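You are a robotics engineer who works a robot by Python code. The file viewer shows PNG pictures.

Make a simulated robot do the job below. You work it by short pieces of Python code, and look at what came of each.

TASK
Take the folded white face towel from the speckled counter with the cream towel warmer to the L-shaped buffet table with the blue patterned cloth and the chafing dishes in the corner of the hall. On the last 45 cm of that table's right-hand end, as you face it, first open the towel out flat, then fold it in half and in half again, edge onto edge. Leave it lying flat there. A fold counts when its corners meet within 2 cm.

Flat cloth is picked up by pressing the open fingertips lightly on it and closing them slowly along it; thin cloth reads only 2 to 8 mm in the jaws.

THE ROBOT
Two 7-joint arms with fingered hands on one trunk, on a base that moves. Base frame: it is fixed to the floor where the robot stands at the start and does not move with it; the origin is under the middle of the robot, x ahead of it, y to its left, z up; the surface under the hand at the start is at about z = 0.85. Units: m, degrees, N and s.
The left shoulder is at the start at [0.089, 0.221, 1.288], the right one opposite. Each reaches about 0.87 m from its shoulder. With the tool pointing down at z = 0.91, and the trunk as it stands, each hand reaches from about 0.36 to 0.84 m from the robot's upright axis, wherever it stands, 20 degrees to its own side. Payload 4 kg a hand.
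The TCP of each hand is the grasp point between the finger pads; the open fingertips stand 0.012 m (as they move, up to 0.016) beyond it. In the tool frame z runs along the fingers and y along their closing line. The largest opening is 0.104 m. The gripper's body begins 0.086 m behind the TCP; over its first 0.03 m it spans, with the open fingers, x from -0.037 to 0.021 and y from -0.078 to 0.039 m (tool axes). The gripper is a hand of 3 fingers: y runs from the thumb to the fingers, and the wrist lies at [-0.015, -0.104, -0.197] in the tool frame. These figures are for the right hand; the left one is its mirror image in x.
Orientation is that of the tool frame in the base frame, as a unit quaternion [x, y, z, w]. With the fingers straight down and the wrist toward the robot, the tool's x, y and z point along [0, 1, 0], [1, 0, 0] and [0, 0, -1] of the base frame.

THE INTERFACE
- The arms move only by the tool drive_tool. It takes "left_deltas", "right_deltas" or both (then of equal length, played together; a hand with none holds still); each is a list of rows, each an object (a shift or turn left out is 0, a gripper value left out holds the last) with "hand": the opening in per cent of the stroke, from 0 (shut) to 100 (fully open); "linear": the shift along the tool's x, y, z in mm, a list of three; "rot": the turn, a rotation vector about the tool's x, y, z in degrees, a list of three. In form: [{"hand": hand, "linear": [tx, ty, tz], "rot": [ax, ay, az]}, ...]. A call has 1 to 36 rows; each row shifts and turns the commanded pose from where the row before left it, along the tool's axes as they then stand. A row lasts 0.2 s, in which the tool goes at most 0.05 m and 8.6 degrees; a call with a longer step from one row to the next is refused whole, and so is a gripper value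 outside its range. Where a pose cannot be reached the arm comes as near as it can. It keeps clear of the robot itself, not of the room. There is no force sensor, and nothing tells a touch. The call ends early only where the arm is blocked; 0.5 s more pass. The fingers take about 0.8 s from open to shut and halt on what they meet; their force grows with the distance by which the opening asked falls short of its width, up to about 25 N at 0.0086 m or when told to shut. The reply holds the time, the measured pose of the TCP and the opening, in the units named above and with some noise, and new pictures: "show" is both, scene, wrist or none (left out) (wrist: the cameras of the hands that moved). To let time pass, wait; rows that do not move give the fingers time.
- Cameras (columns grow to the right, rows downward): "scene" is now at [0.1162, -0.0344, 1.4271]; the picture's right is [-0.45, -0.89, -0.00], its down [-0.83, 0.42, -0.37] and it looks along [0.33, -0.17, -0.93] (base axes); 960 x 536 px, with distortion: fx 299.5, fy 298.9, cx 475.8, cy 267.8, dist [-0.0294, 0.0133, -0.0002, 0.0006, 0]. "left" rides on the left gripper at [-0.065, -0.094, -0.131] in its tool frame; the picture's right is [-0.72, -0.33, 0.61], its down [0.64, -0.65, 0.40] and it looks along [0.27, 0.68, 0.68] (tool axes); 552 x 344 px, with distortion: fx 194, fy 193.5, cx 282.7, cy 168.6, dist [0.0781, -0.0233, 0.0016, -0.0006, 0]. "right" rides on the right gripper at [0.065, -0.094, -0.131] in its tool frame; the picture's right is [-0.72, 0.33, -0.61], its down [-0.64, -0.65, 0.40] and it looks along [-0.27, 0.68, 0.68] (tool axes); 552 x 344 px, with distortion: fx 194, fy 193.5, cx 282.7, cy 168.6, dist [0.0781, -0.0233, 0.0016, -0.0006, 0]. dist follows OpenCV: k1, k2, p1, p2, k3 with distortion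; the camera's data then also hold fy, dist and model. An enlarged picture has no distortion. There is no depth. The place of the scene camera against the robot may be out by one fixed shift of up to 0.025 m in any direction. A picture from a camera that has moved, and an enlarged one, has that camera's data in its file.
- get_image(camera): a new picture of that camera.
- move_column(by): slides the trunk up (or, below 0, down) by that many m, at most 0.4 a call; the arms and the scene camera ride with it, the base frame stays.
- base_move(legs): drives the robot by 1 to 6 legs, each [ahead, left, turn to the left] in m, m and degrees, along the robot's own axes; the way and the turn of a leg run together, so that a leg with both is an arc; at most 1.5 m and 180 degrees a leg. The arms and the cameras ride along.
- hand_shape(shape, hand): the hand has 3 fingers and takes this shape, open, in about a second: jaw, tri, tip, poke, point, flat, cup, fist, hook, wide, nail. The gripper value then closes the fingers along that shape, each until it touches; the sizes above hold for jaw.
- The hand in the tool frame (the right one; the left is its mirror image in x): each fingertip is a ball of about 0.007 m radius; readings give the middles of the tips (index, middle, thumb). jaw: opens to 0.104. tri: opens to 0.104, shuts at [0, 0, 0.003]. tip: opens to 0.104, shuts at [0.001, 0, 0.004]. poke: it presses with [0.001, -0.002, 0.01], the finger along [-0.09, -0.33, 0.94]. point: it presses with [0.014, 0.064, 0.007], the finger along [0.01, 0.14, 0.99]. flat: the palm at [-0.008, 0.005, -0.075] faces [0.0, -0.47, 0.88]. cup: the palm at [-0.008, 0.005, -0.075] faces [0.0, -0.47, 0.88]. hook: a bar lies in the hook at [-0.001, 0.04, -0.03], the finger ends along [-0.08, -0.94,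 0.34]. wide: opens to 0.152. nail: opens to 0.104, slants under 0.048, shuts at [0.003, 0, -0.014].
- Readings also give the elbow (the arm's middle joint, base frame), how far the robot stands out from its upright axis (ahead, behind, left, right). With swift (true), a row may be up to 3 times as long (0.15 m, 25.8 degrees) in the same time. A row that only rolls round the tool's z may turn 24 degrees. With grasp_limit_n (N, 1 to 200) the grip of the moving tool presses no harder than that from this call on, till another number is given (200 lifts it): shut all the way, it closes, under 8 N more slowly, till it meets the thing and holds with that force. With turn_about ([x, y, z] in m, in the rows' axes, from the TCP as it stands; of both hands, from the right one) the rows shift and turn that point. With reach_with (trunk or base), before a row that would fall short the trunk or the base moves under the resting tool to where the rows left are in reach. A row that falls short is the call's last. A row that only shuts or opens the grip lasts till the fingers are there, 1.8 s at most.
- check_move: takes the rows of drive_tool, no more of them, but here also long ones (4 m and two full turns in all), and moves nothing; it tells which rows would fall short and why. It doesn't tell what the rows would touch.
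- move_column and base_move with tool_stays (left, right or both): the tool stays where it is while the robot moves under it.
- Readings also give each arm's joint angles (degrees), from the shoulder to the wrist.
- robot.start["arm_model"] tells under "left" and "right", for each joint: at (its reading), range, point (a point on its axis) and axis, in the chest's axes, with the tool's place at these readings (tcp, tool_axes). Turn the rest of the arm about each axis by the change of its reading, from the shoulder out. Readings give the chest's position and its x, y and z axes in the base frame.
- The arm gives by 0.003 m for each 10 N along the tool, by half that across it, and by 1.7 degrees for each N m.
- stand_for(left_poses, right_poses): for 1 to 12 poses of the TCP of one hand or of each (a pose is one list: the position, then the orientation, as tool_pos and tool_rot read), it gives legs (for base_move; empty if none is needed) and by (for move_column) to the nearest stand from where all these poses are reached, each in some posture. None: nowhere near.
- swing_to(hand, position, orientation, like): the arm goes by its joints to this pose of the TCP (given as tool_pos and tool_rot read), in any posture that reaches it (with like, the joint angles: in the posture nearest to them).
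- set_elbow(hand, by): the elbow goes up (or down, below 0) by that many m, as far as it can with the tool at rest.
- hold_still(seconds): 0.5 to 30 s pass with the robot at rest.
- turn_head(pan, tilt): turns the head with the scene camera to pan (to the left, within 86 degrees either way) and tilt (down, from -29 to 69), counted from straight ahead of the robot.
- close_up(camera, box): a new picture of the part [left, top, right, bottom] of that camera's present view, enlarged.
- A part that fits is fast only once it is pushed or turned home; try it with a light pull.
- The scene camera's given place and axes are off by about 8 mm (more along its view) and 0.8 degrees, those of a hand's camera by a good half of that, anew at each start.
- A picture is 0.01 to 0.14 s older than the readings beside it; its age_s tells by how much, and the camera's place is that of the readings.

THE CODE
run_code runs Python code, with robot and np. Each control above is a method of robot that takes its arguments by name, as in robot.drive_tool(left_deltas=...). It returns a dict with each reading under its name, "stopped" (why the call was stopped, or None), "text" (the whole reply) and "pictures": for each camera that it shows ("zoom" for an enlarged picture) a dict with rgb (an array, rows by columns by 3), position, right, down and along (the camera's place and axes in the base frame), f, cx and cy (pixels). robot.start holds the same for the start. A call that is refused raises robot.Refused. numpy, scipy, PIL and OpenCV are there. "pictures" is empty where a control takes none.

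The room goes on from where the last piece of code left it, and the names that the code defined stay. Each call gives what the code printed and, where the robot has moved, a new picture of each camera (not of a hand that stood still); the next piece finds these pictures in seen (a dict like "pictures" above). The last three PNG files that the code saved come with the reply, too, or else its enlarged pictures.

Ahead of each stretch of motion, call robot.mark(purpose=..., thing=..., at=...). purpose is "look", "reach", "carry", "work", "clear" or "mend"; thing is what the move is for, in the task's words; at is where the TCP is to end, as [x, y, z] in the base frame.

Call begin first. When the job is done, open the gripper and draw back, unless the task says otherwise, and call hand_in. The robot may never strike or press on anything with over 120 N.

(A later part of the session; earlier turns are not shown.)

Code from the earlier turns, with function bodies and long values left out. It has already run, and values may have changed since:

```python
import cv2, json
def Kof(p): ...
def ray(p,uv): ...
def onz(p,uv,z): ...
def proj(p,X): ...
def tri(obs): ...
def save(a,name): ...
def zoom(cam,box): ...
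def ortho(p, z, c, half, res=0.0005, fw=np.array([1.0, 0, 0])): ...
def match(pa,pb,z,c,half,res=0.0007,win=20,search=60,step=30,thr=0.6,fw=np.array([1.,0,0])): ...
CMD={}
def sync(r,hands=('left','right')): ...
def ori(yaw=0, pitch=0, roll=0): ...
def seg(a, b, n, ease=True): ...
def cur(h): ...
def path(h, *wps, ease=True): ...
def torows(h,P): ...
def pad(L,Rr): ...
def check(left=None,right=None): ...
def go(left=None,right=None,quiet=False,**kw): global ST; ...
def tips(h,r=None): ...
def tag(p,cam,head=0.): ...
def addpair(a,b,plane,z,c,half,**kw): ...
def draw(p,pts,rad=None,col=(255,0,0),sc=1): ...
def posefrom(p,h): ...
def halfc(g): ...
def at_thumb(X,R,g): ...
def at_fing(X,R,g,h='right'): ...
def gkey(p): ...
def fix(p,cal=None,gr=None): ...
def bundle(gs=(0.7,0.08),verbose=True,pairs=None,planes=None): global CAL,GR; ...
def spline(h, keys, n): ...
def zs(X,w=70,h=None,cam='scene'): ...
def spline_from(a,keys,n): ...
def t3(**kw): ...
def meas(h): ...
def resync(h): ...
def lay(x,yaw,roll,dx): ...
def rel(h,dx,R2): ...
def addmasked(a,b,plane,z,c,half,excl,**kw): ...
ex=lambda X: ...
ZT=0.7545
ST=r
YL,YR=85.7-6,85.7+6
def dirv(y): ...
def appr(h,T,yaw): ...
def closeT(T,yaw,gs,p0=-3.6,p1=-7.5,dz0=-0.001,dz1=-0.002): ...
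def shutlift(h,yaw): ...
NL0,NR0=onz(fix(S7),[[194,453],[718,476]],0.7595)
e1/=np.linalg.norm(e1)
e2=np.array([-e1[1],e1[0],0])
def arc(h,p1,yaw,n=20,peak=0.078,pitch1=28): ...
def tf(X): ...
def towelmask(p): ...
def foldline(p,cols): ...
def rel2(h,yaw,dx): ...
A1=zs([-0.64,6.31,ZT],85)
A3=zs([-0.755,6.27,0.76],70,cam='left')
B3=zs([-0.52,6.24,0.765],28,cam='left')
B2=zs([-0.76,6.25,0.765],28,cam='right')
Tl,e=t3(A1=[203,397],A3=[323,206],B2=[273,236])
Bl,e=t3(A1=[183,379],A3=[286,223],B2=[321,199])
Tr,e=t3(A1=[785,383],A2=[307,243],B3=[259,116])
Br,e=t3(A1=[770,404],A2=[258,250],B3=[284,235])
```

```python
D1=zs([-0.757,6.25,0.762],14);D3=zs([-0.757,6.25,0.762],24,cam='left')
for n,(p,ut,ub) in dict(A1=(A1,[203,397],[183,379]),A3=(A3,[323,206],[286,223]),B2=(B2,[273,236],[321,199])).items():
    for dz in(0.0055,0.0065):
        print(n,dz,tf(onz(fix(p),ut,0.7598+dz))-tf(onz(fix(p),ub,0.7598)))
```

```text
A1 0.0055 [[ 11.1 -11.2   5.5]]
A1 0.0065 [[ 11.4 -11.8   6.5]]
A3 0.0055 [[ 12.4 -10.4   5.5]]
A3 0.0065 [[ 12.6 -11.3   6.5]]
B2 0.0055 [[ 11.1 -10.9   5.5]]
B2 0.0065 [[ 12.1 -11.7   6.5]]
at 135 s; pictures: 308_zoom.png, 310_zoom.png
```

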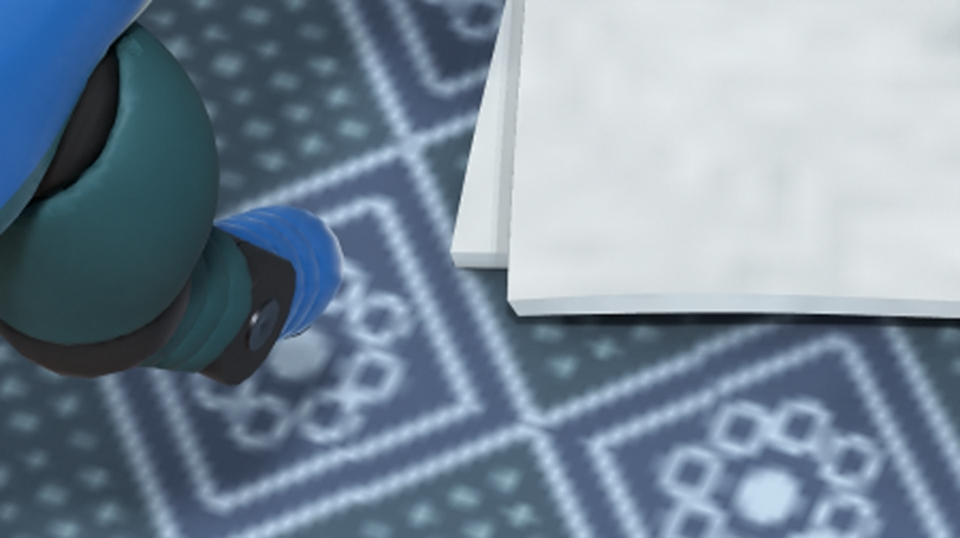

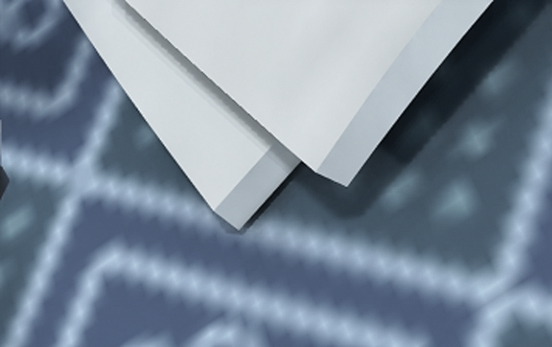

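```python
E2=zs([-0.528,6.25,0.768],26,cam='right');E3=zs([-0.53,6.255,0.768],22,cam='left');E4=zs([-0.525,6.29,0.768],45,cam='right')
def enh(a,lo=2,hi=98):
    g=cv2.cvtColor(a,cv2.COLOR_RGB2GRAY);c=cv2.createCLAHE(4.0,(3,3)).apply(g);return np.dstack([c]*3)
save(np.vstack([np.hstack([E2['rgb'],E3['rgb']]),np.hstack([enh(E2['rgb']),enh(E4['rgb'])])]),'a.png')
```

```text
at 135 s; pictures: a.png
```

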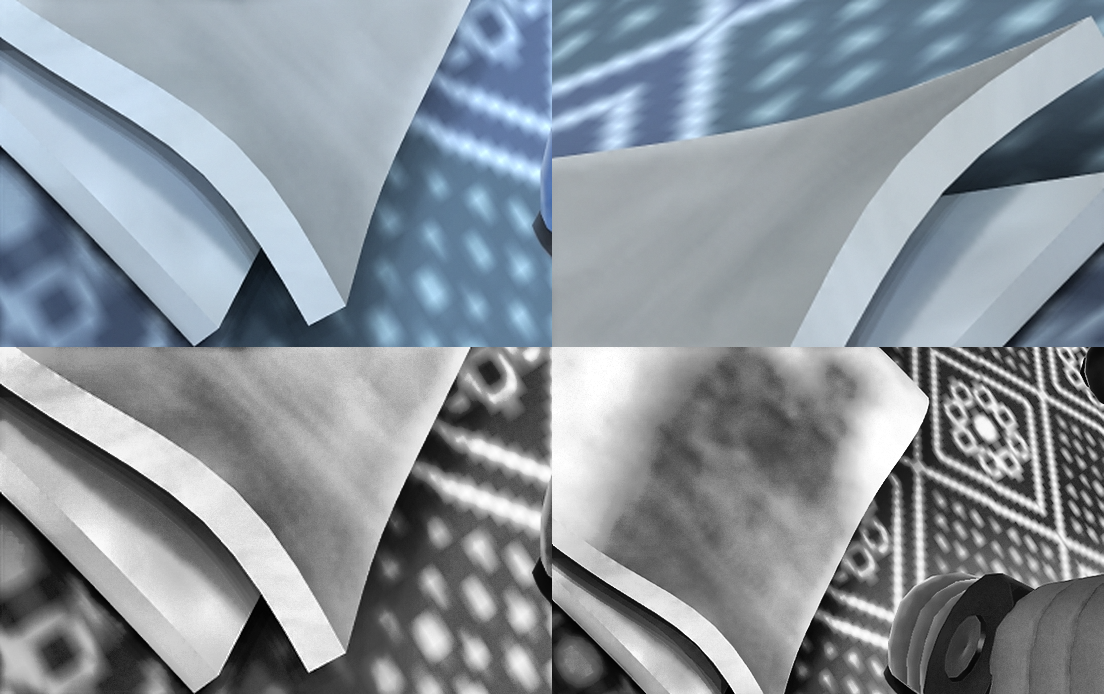

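```python
resync('left');resync('right')
def tw(x,y,z): return NL0*[1,1,0]+e1*x*1e-3+e2*y*1e-3+[0,0,z]
Y2=180-4.1
T2=tw(47,34,0.7715)
R=ori(Y2,-8.8);p=at_thumb(T2,R,44);print(p,p+R.apply([-0.0025,halfc(44),0.004]))
robot.mark(purpose='reach',thing='left end of the half-folded white face towel',at=p.tolist())
PR=spline('right',[(6,[-0.62,6.262,0.85],ori(140,5),44),(12,p+[0.004,0,0.035],ori(Y2,-8),44),(16,p,R,44)],16)
PL_=spline('left',[(9,[-0.905,6.215,0.875],ori(42,5),38)],9)
r=check(left=PL_,right=PR)
r=go(left=PL_,right=PR)
print(tips('right'),tf(tips('right')),meas('right')[0]-CMD['right'][0])
A1=zs([-0.64,6.30,ZT],85);A2=zs(tw(20,30,0.765),90,cam='right'); A3=zs(tw(20,40,0.77),55,cam='left')
```

```text
left offset [-0.3 -0.6 -1.3]
right offset [ 1.2 -0.  -1.7]
[-0.7442  6.2877  0.7698] [-0.7733  6.2923  0.7612]
every row is in reach
left fingertips at the last pose, as now bent (base frame): [[-0.882, 6.228, 0.872], [-0.893, 6.241, 0.872], [-0.925, 6.197, 0.868]]
right fingertips at the last pose, as now bent (base frame): [[-0.772, 6.282, 0.762], [-0.771, 6.299, 0.762], [-0.717, 6.284, 0.771]]
left pos [-0.9063, 6.2151, 0.8741] err mm [-1.3  0.1 -0.9] deg [ 0.  -0.   0.1] w 0.037 tips [[-0.0058, 0.026, 0.0041], [0.0117, 0.0253, 0.0033], [0.0001, -0.0259, 0.0026]]
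right pos [-0.7465, 6.2861, 0.7715] err mm [-2.3 -1.6  1.7] deg [-0.   0.2  0.4] w 0.0449 tips [[0.0067, 0.029, 0.0039], [-0.0115, 0.0307, 0.0033], [-0.0001, -0.0308, 0.0025]]
[[-0.775   6.2812  0.7633]
 [-0.7755  6.2995  0.7636]
 [-0.7157  6.2842  0.7736]] [[-13.6  25.3   8.8]
 [-15.5  43.5   9.1]
 [ 45.3  32.5  19.1]] [-0.0012 -0.0016  0.0012]
at 140 s; pictures: scene, right, left, 323_zoom.png, 325_zoom.png, 327_zoom.png
```

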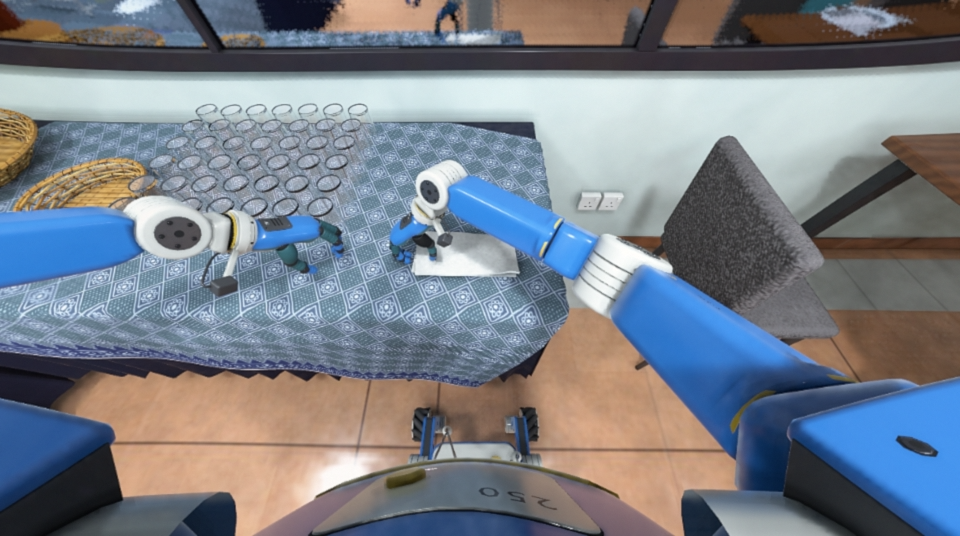

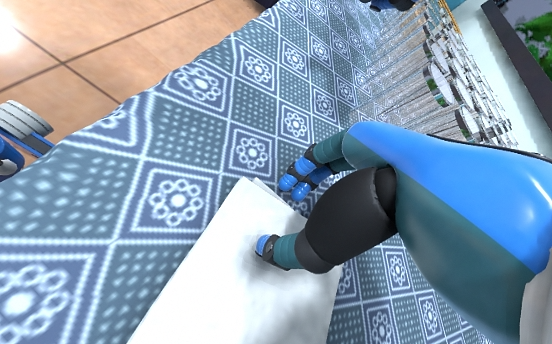

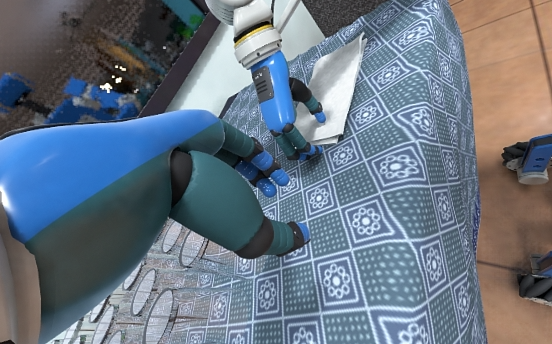

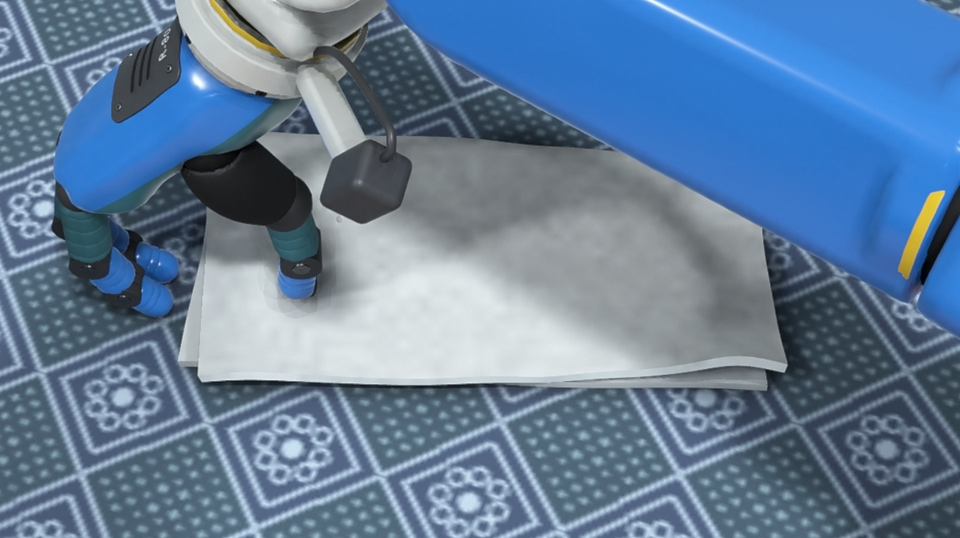

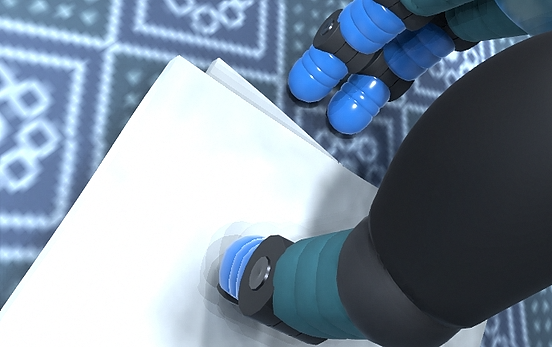

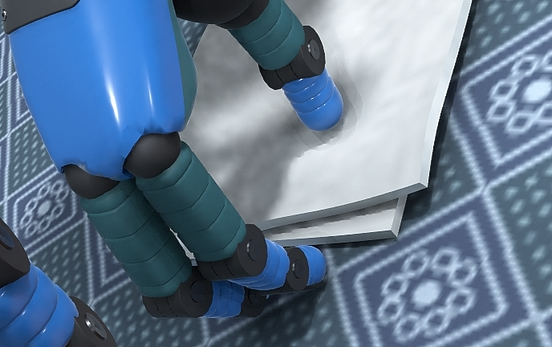

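```python
gs=[44,40,36,32,28,24,20]
P=closeT(T2,Y2,gs,p0=-9,p1=-14,dz0=-0.0012,dz1=-0.002)
print([tf(q[0]+q[1].apply([-0.0025,halfc(q[2]),0.0037]))[0] for q in P])
r=go(right=P,grasp_limit_n=6)
print(tf(tips('right')))
A1=zs([-0.72,6.30,ZT],45);A2=zs(tw(25,30,0.77),90,cam='right'); A3=zs(tw(25,40,0.77),55,cam='left')
```

```text
[array([-12.7,  36.5,   5.6]), array([-8.5, 36.5,  5.3]), array([-4.3, 36.5,  5.2]), array([-0. , 36.5,  5.1]), array([ 4.2, 36.5,  5.2]), array([ 8.3, 36.5,  5.4]), array([12.5, 36.5,  5.7])]
right pos [-0.7339, 6.2849, 0.7692] err mm [-2.  -1.9  1.1] deg [0.1 0.1 0.1] w 0.0224 tips [[0.0059, 0.0146, 0.003], [-0.0106, 0.0178, 0.0027], [-0.0008, -0.0136, 0.0009]]
[[13.7 26.   8.3]
 [10.5 42.5  7.8]
 [40.5 32.7 17.1]]
at 142 s; pictures: scene, right, 331_zoom.png, 333_zoom.png, 335_zoom.png
```

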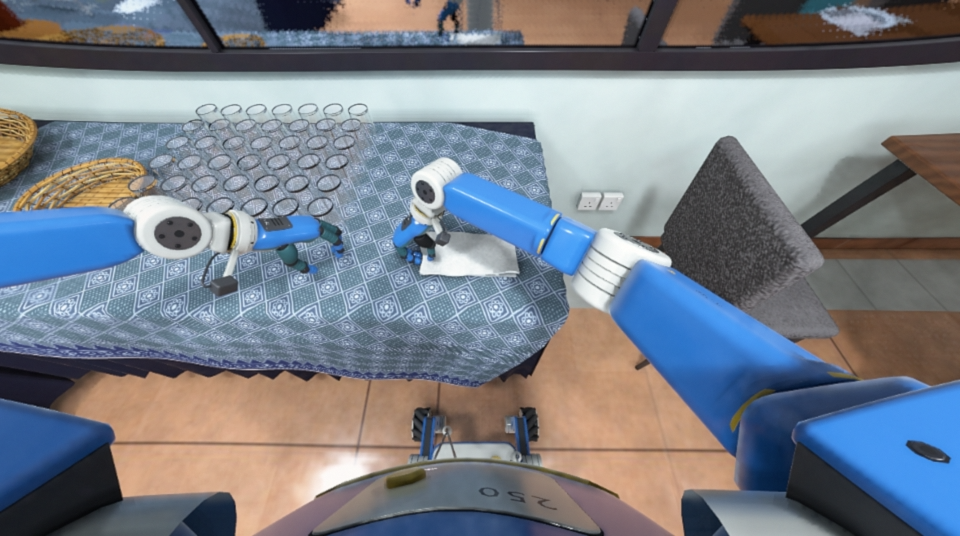

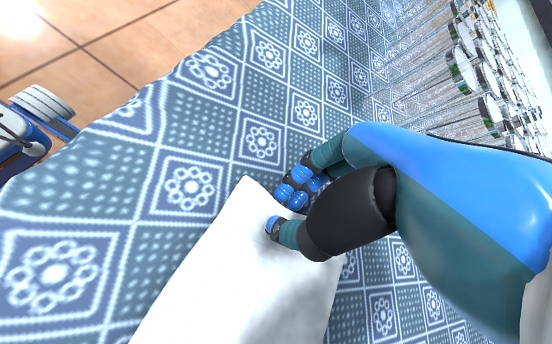

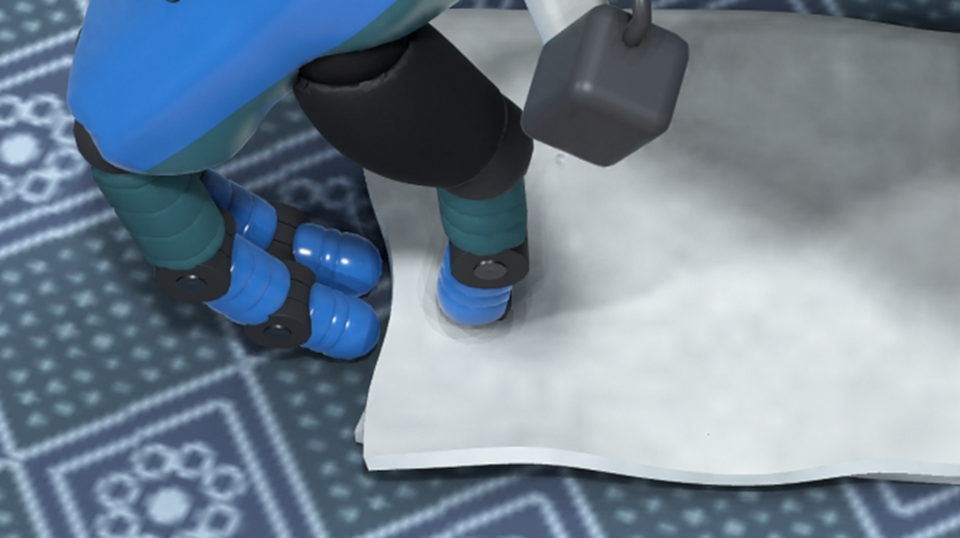

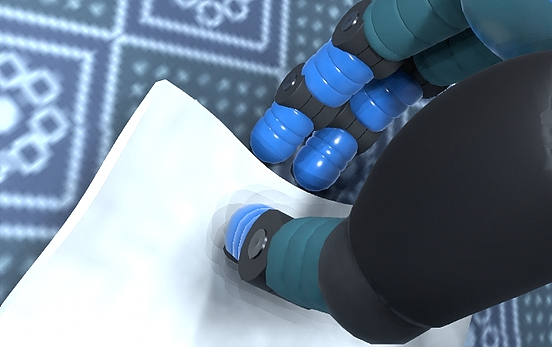

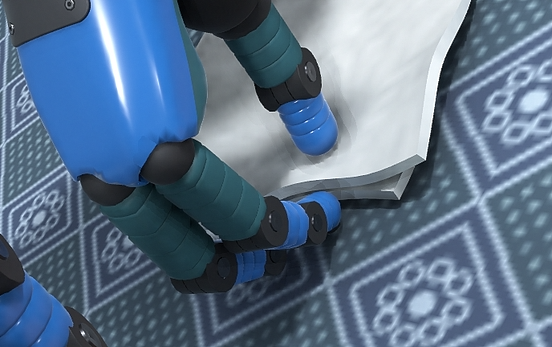

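```python
A1=zs([-0.64,6.30,ZT],85);A3=zs(tw(22,25,0.765),26,cam='left');A4=zs(tw(120,30,0.765),70,cam='left')
print(ST['right_fingertips'],meas('right')[0]-CMD['right'][0])
```

```text
[[0.0059, 0.0146, 0.003], [-0.0106, 0.0178, 0.0027], [-0.0008, -0.0136, 0.0009]] [-0.0007 -0.0013  0.0016]
at 142 s; pictures: 338_zoom.png, 340_zoom.png, 342_zoom.png
```

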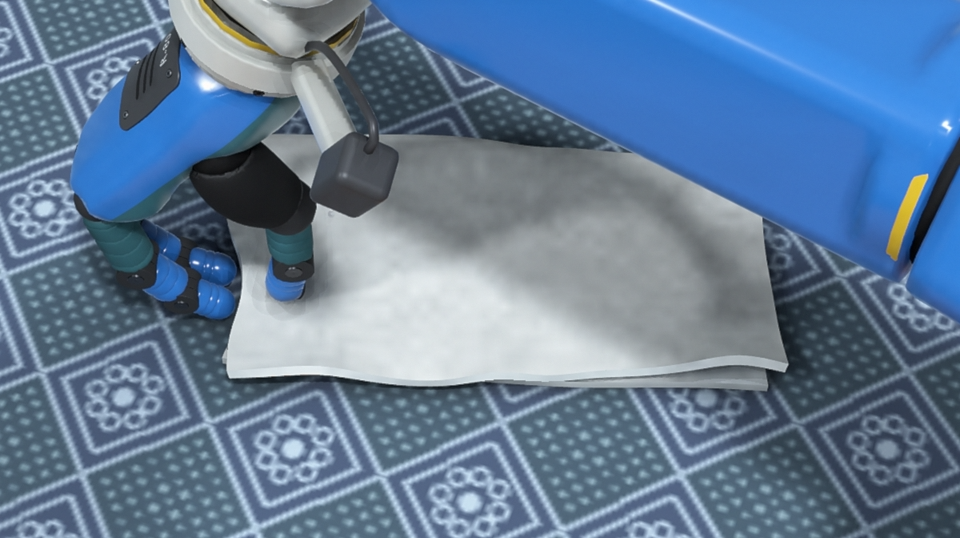

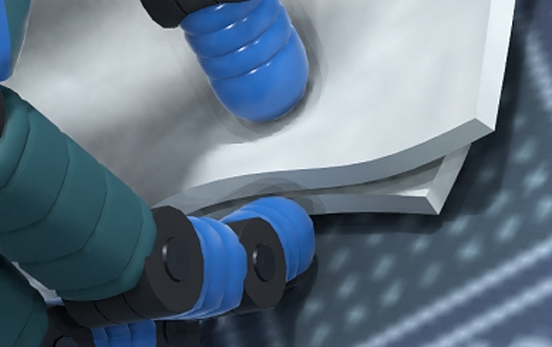

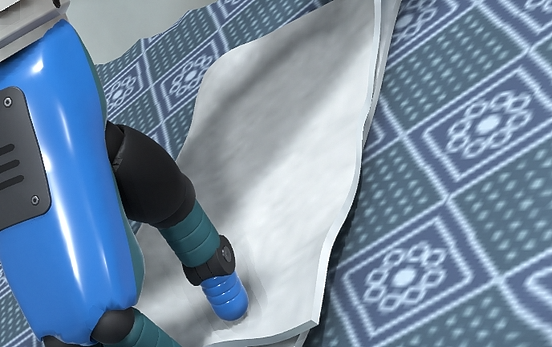

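```python
robot.mark(purpose='mend',thing='left end of the half-folded white face towel',at=tw(46,34,0.769).tolist())
def pose2(F,T,yaw=Y2):
    # F,T: (x,z) in mm in the towel frame for the finger tips and the thumb tip
    c=np.hypot(T[0]-F[0],T[1]-F[1]);g=(c-15)/103.6*100
    pt=np.degrees(np.arcsin((F[1]+0.8-T[1])/c));R=ori(yaw,pt)
    return (at_thumb(tw(T[0],35.5,ZT+T[1]*1e-3),R,g),R,g)
P=[pose2((13,6.5),(44,21)),pose2((13,6.5),(52,27)),pose2((13,6.5),(59,27)),pose2((13,6.3),(60,21)),pose2((13,6.0),(60,16)),pose2((13,5.8),(60,12.5))]
for q in P: print(round(q[2],1),(q[1]*ori(Y2).inv()).as_rotvec(degrees=True).round(1))
a_=cur('right');print((a_[1]*ori(Y2).inv()).as_rotvec(degrees=True))
P=[(q[0],q[1],g) for q,g in zip(P,[P[0][2]+3,P[1][2],33,33,33,33])]
P[0]=cur('right')[:0]+(P[0][0],ori(Y2,-21),P[0][2])
rows=torows('right',P);print([np.round(np.linalg.norm(w['rot']),1) for w in rows],[np.round(w['hand'],1) for w in rows])
```

```text
18.6 [ -1.7 -23.5   0. ]
28.0 [ -1.9 -26.5   0. ]
34.1 [ -1.6 -23.    0. ]
33.1 [ -1.2 -16.4   0. ]
31.9 [ -0.8 -11.    0. ]
31.3 [-0.5 -7.1  0. ]
[ -1.001  -13.9642  -0.    ]
[np.float64(7.0), np.float64(5.6), np.float64(3.5), np.float64(6.6), np.float64(5.4), np.float64(3.9)] [np.float64(21.6), np.float64(28.0), np.float64(33.0), np.float64(33.0), np.float64(33.0), np.float64(33.0)]
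at 142 s; pictures: none, as the robot has not moved
```

```python
p,R,g=cur('right');F2=p+R.apply([-0.0025,halfc(20)-0.0005,0.004]);print(tf(F2))
P=[(at_fing(F2,ori(Y2,pt),g),ori(Y2,pt),g) for g,pt in[(20,-21),(27,-25),(33,-22),(33,-16),(33,-11),(33,-6.5)]]
print(tf(P[-1][0]+P[-1][1].apply([0,-halfc(33),0.003])))
r=go(right=P)
print(tf(tips('right')),meas('right')[0]-CMD['right'][0])
A1=zs([-0.72,6.30,ZT],45);A2=zs(tw(35,30,0.77),90,cam='right'); A3=zs(tw(30,30,0.765),35,cam='left')
```

```text
[[13.1 36.5  5.5]]
[[61.3 34.  12. ]]
right pos [-0.7266, 6.285, 0.7702] err mm [-2.3 -1.3  3.5] deg [-0.1  0.   0.1] w 0.0359 tips [[0.0063, 0.0258, 0.0043], [-0.0109, 0.0257, 0.0033], [-0.0003, -0.0246, 0.0027]]
[[ 9.3 26.2  8.5]
 [ 9.2 43.4  9.5]
 [59.1 32.9 15.8]] [-0.0012 -0.0008  0.0028]
at 143 s; pictures: scene, right, 347_zoom.png, 349_zoom.png, 351_zoom.png
```

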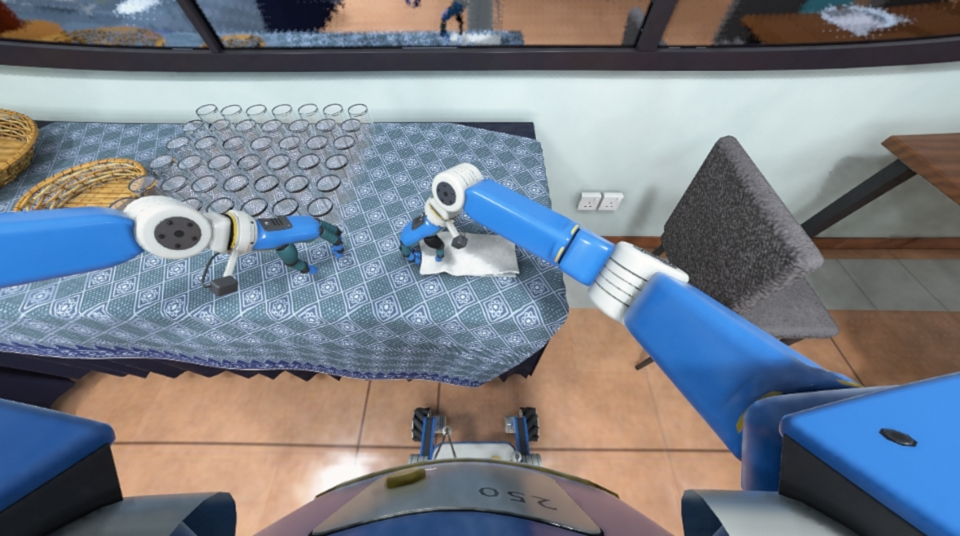

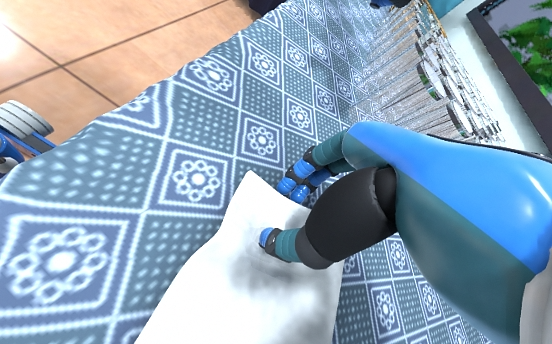

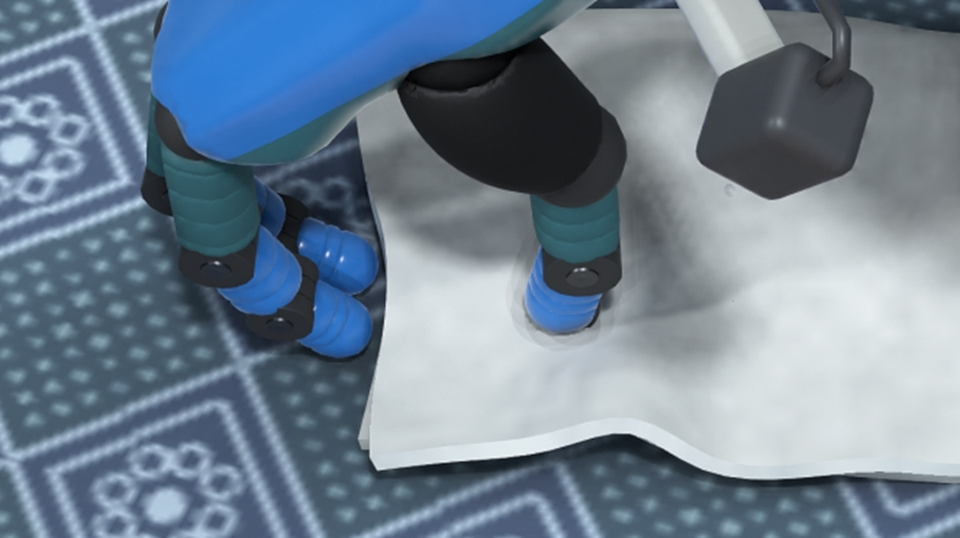

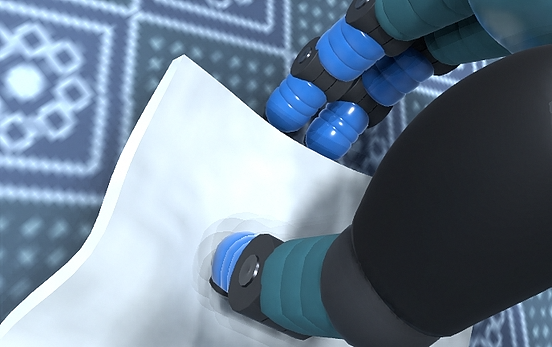

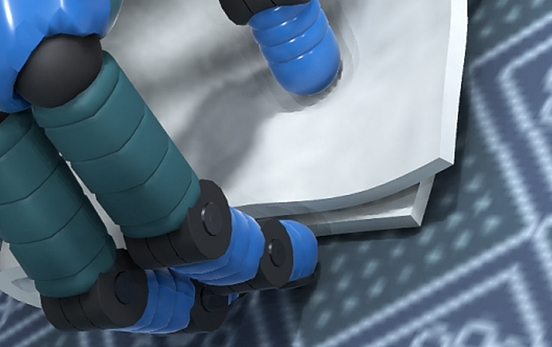

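```python
p,R,g=cur('right');T3=p+R.apply([0,-halfc(33),0.003])
P=[(at_thumb(T3,ori(Y2,pt),g),ori(Y2,pt),g) for g,pt in[(29.8,-8),(26.5,-4.5),(23,0),(19.5,3.5)]]
r=go(right=P)
print(tf(tips('right')),meas('right')[0]-CMD['right'][0])
A1=zs([-0.72,6.30,ZT],45);A2=zs(tw(35,30,0.77),90,cam='right'); A3=zs(tw(35,30,0.77),35,cam='left')
```

```text
right pos [-0.7179, 6.2855, 0.7718] err mm [-0.9 -0.3  1.2] deg [ 0.1 -0.   0.2] w 0.0271 tips [[0.0061, 0.019, 0.0037], [-0.0112, 0.0198, 0.0023], [-0.0003, -0.0172, 0.0023]]
[[23.9 27.5 14.8]
 [23.1 44.8 16.2]
 [60.1 34.  14. ]] [-0.0011 -0.0019  0.0012]
at 145 s; pictures: scene, right, 356_zoom.png, 358_zoom.png, 360_zoom.png
```

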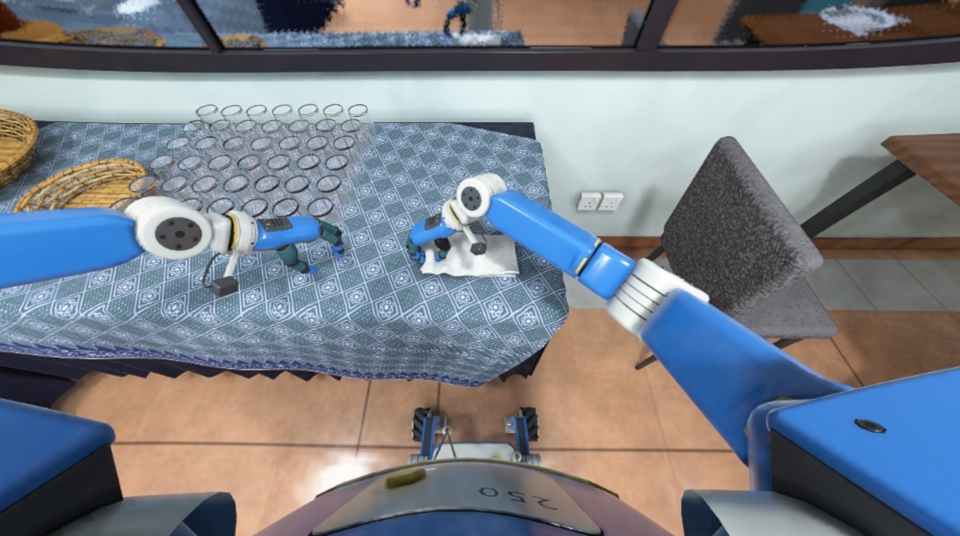

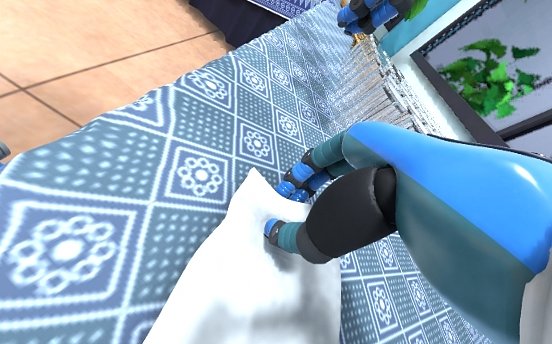

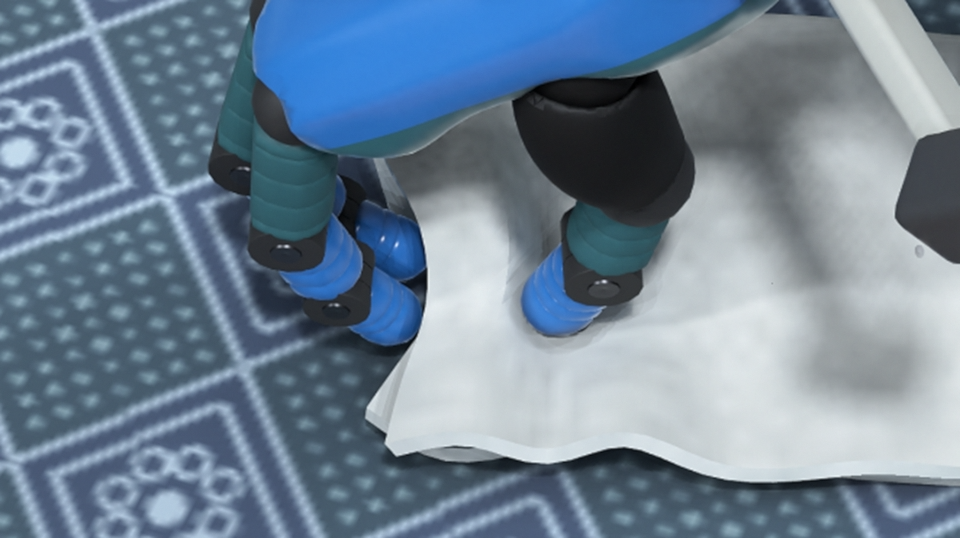

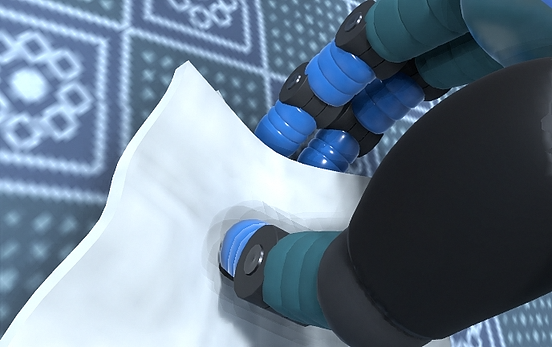

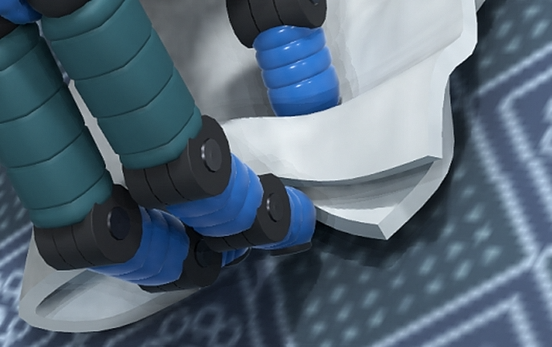

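```python
P=[(at_thumb(T3+[0,0,dz],ori(Y2,pt),max(g,10)),ori(Y2,pt),g) for g,pt,dz in[(16,2,0.0005),(12,0,0.001),(8,-2,0.002),(4,-3,0.003),(0,-3,0.004),(0,-3,0.005)]]
P+=spline_from(P[-1],[(5,P[-1][0]+0.006*e1+[0,0,0.03],ori(Y2,-3),0)],5)
r=go(right=P)
print(tf(tips('right')),meas('right')[0]-CMD['right'][0])
A1=zs([-0.65,6.30,ZT],80);A2=zs(tw(50,30,0.80),90,cam='right'); A3=zs(tw(45,40,0.79),50,cam='left')
```

```text
right pos [-0.7077, 6.2856, 0.8032] err mm [-1.3  0.6 -0.6] deg [0.  0.2 0.3] w 0.0158 tips [[0.0058, 0.0104, 0.0027], [-0.0113, 0.013, 0.0023], [-0.0003, -0.0087, 0.0017]]
[[43.  28.6 45.5]
 [40.3 45.7 45.8]
 [62.  34.9 47.4]] [-0.0003 -0.0001 -0.0007]
at 148 s; pictures: scene, right, 365_zoom.png, 367_zoom.png, 369_zoom.png
```

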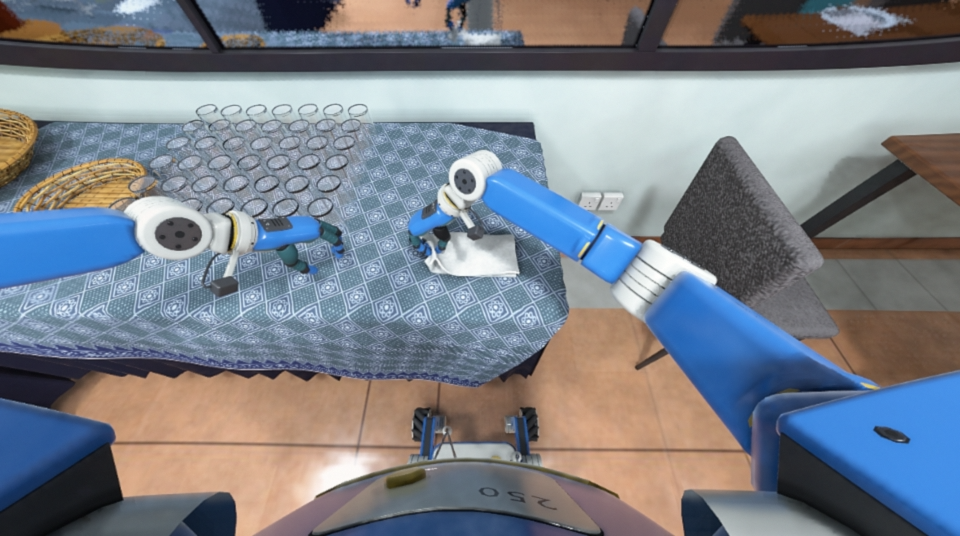

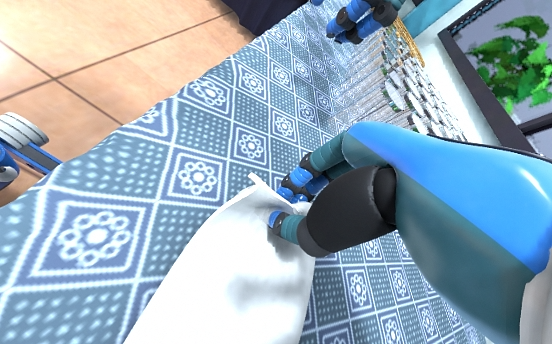

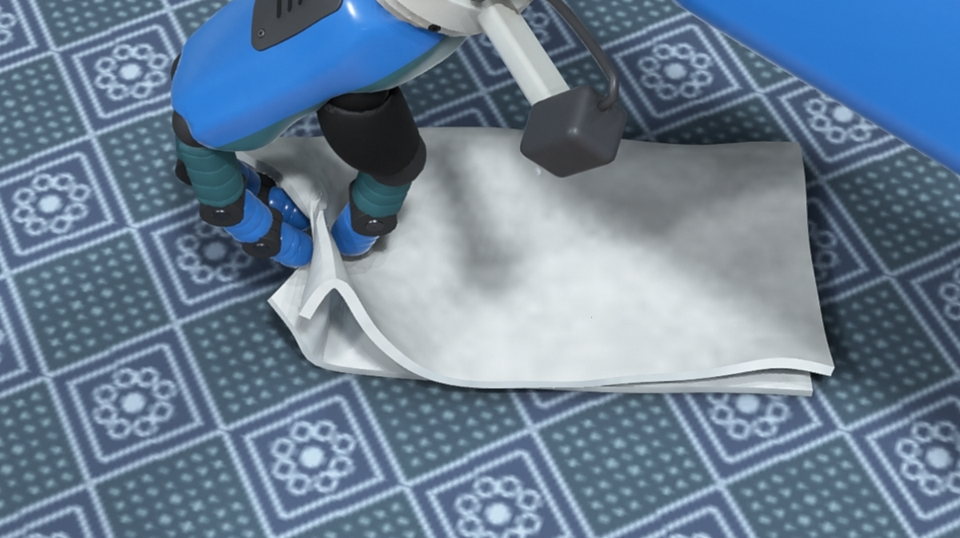

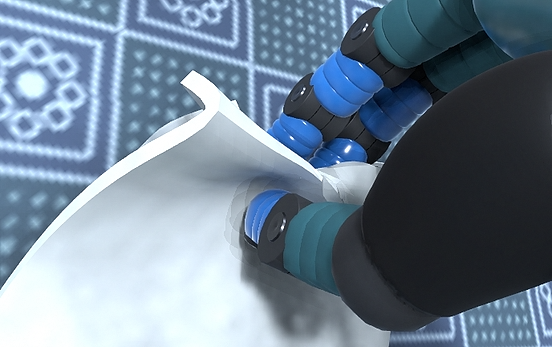

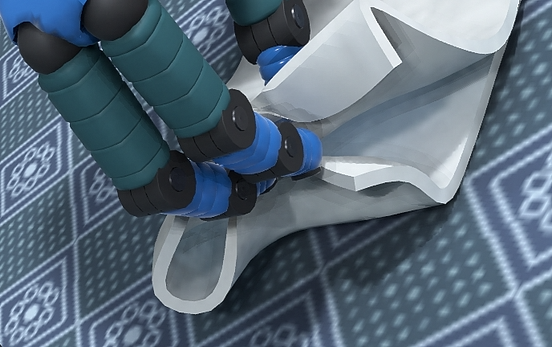

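```python
B3=zs(tw(48,25,0.795),22,cam='left');B1=zs(tw(48,15,0.795),22);B2=zs(tw(50,35,0.80),40,cam='right')
print('Tl',tf(t3(A1=[301,316],A2=[184,81],A3=[392,68])[0]),'Bl',tf(t3(A1=[268,301],A3=[356,183])[0]),'crease',tf(t3(A1=[238,155],A3=[200,312])[0]))
```

```text
Tl [[51.5 -8.4 56.2]] Bl [[33.   9.9 36.5]] crease [[ 9.5 81.5 20.6]]
at 148 s; pictures: 372_zoom.png, 374_zoom.png, 376_zoom.png
```

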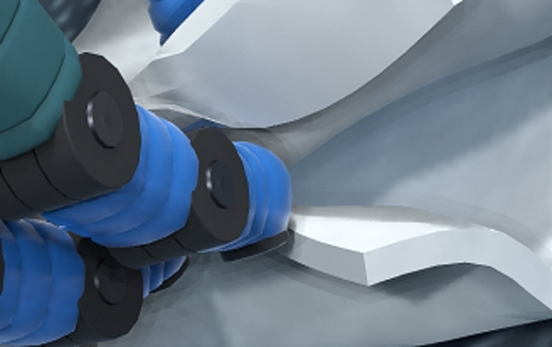

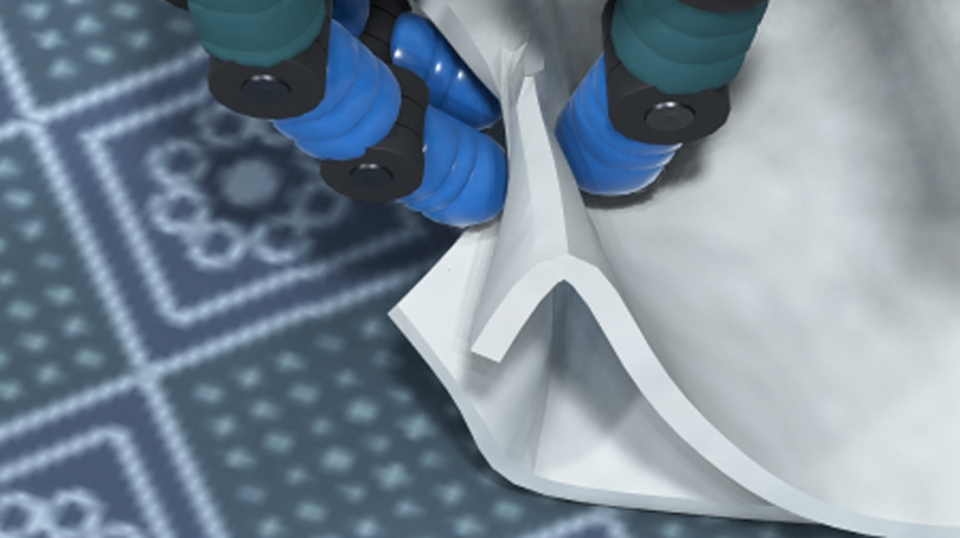

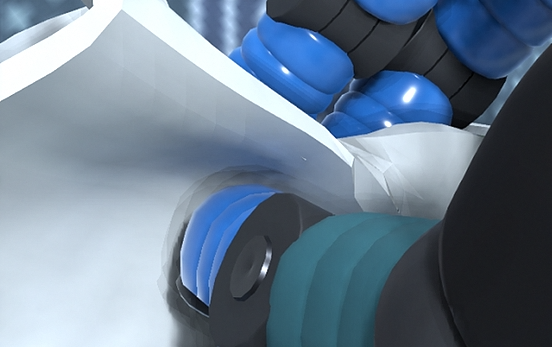

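```python
robot.mark(purpose='work',thing='white face towel: second fold, left edge onto right edge',at=tw(205,35,ZT+0.04).tolist())
print(tf(CMD['right'][0]))
P=spline('right',[(4,tw(72,35,ZT+0.078),ori(Y2,2),0),(8,tw(110,35,ZT+0.097),ori(Y2,9),0),(13,tw(160,35,ZT+0.088),ori(Y2,18),0)],13)
r=go(right=P)
A1=zs([-0.63,6.30,ZT+0.02],80);A2=zs(tw(150,30,0.81),130,cam='right'); A3=zs(tw(130,50,0.80),55,cam='left')
```

```text
[[54.5 34.  49.3]]
right pos [-0.6026, 6.2781, 0.8424] err mm [-1.5 -0.3 -0.1] deg [-0.2  0.1  0. ] w 0.0124 tips [[0.0058, 0.0104, 0.0027], [-0.0109, 0.0122, 0.0025], [-0.0003, -0.0083, 0.001]]
at 151 s; pictures: scene, right, 379_zoom.png, 381_zoom.png, 383_zoom.png
```

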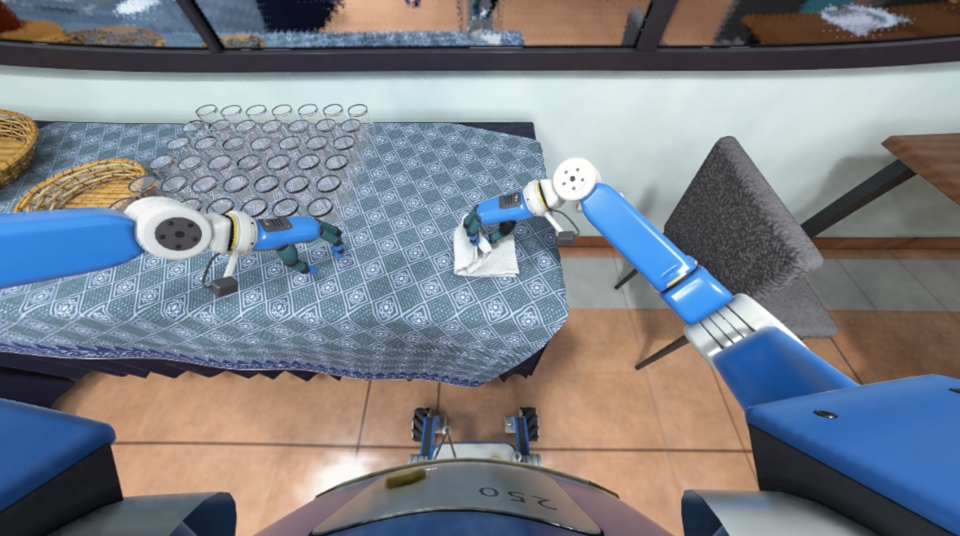

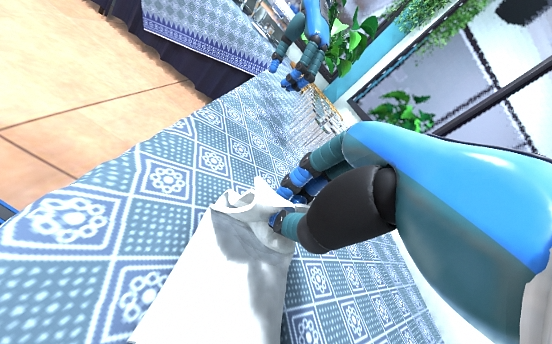

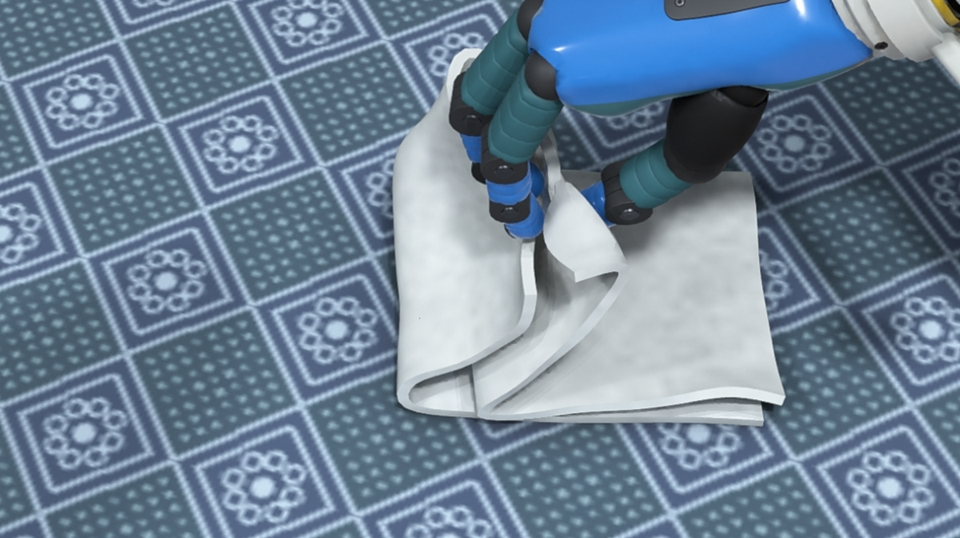

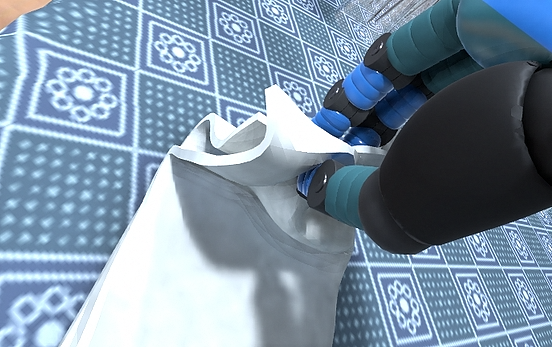

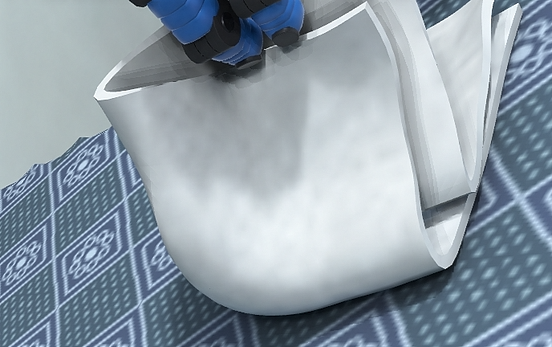

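```python
P=spline('right',[(4,tw(188,35,ZT+0.068),ori(Y2,24),0),(8,tw(208,35,ZT+0.043),ori(Y2,28),0)],8)
r=go(right=P)
print(tf(tips('right')))
A1=zs([-0.59,6.29,ZT+0.02],60);A2=zs(tw(200,20,0.78),120,cam='right'); A3=zs(tw(170,50,0.78),45,cam='left')
```

```text
right pos [-0.5556, 6.2743, 0.7973] err mm [-2.3 -0.7 -0.2] deg [0.  0.2 0.2] w 0.0125 tips [[0.0058, 0.0104, 0.0027], [-0.0109, 0.0122, 0.0025], [-0.0003, -0.0083, 0.001]]
[[195.3  28.3  45.3]
 [193.7  45.   46.4]
 [212.6  34.5  38. ]]
at 153 s; pictures: scene, right, 387_zoom.png, 389_zoom.png, 391_zoom.png
```

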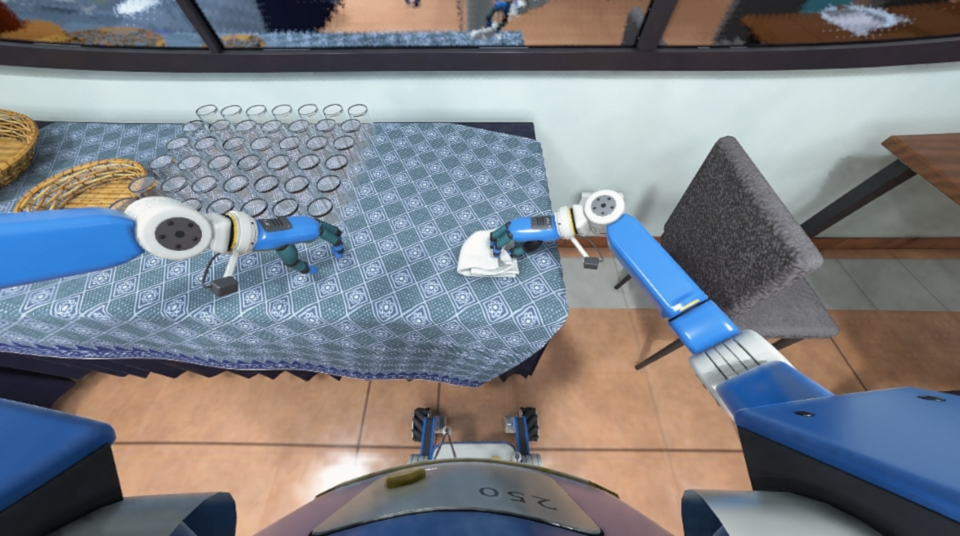

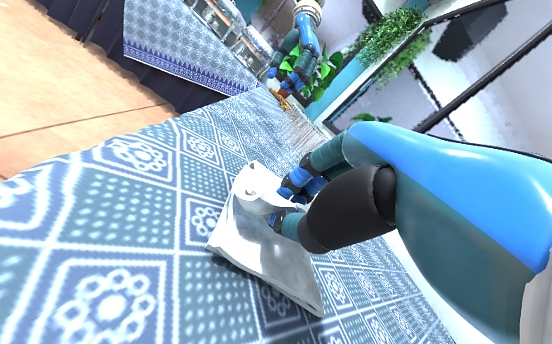

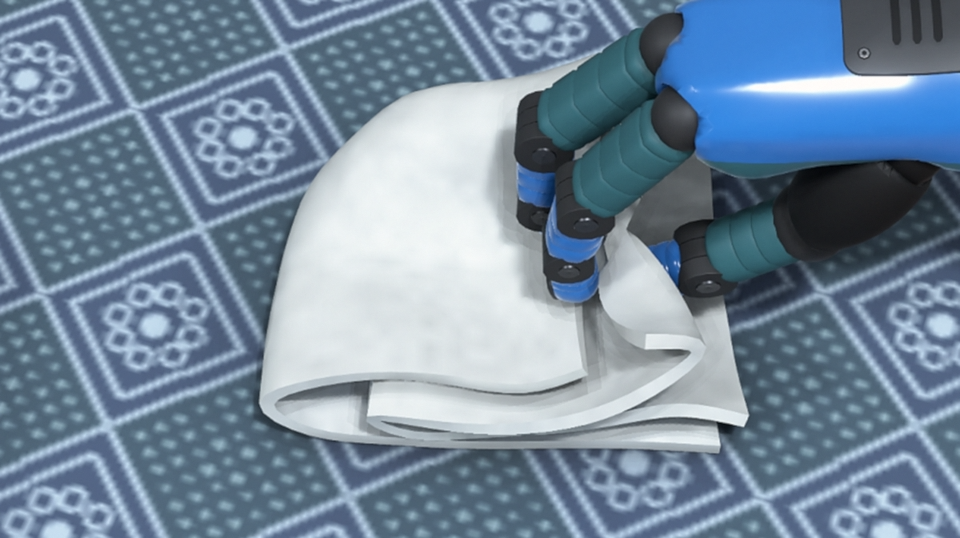

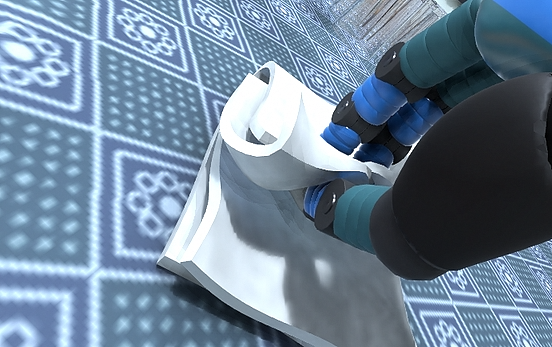

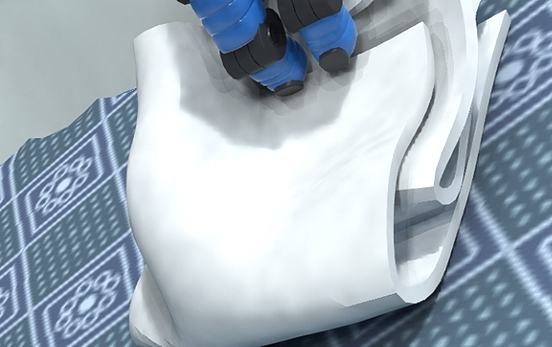

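```python
for n,kw in dict(Bcorner=dict(A1=[584,370],A3=[423,23]),Bspine=dict(A1=[261,405],A3=[408,303]),Tspine=dict(A1=[368,417],A3=[443,203]),Tcorner=dict(A1=[645,342],A2=[262,137]),Tapex=dict(A1=[703,347],A2=[240,150]),Tr=dict(A1=[748,414],A2=[192,260]),Br=dict(A1=[719,446],A2=[162,256],A3=[506,12])).items():
    X,e=t3(**kw);print(n,tf(X),e)
print('spine outline',tf(onz(fix(A1),[[268,340],[285,250],[320,170],[370,115],[410,92],[480,83],[560,68]],ZT+0.016)))
A4=zs(tw(190,90,0.78),55,cam='left');A5=zs(tw(215,90,0.78),70,cam='right')
save(ortho(fix(A1),ZT+0.012,tw(180,55,0),(0.09,0.11),0.00025,e2)['im'],'a.png')
```

```text
Bcorner [[198.6   5.   34.8]] [0.8 0.8]
Bspine [[107.1  -0.2  13.6]] [2.4 2.4]
Tspine [[138.4  -5.3  17.9]] [2.5 2.5]
Tcorner [[214.8   4.9  45.9]] [3.4 3.4]
Tapex [[230.8   0.5  48. ]] [5.3 5.3]
Tr [[246.3   5.1  16.9]] [0.3 0.3]
Br [[239.    0.3   4.3]] [0.8 0.7 1.3]
spine outline [[107.1  23.4  16. ]
 [109.4  55.5  16. ]
 [117.6  85.8  16. ]
 [131.6 107.7  16. ]
 [143.5 117.4  16. ]
 [165.2 122.1  16. ]
 [190.1 129.3  16. ]]
at 153 s; pictures: a.png
```

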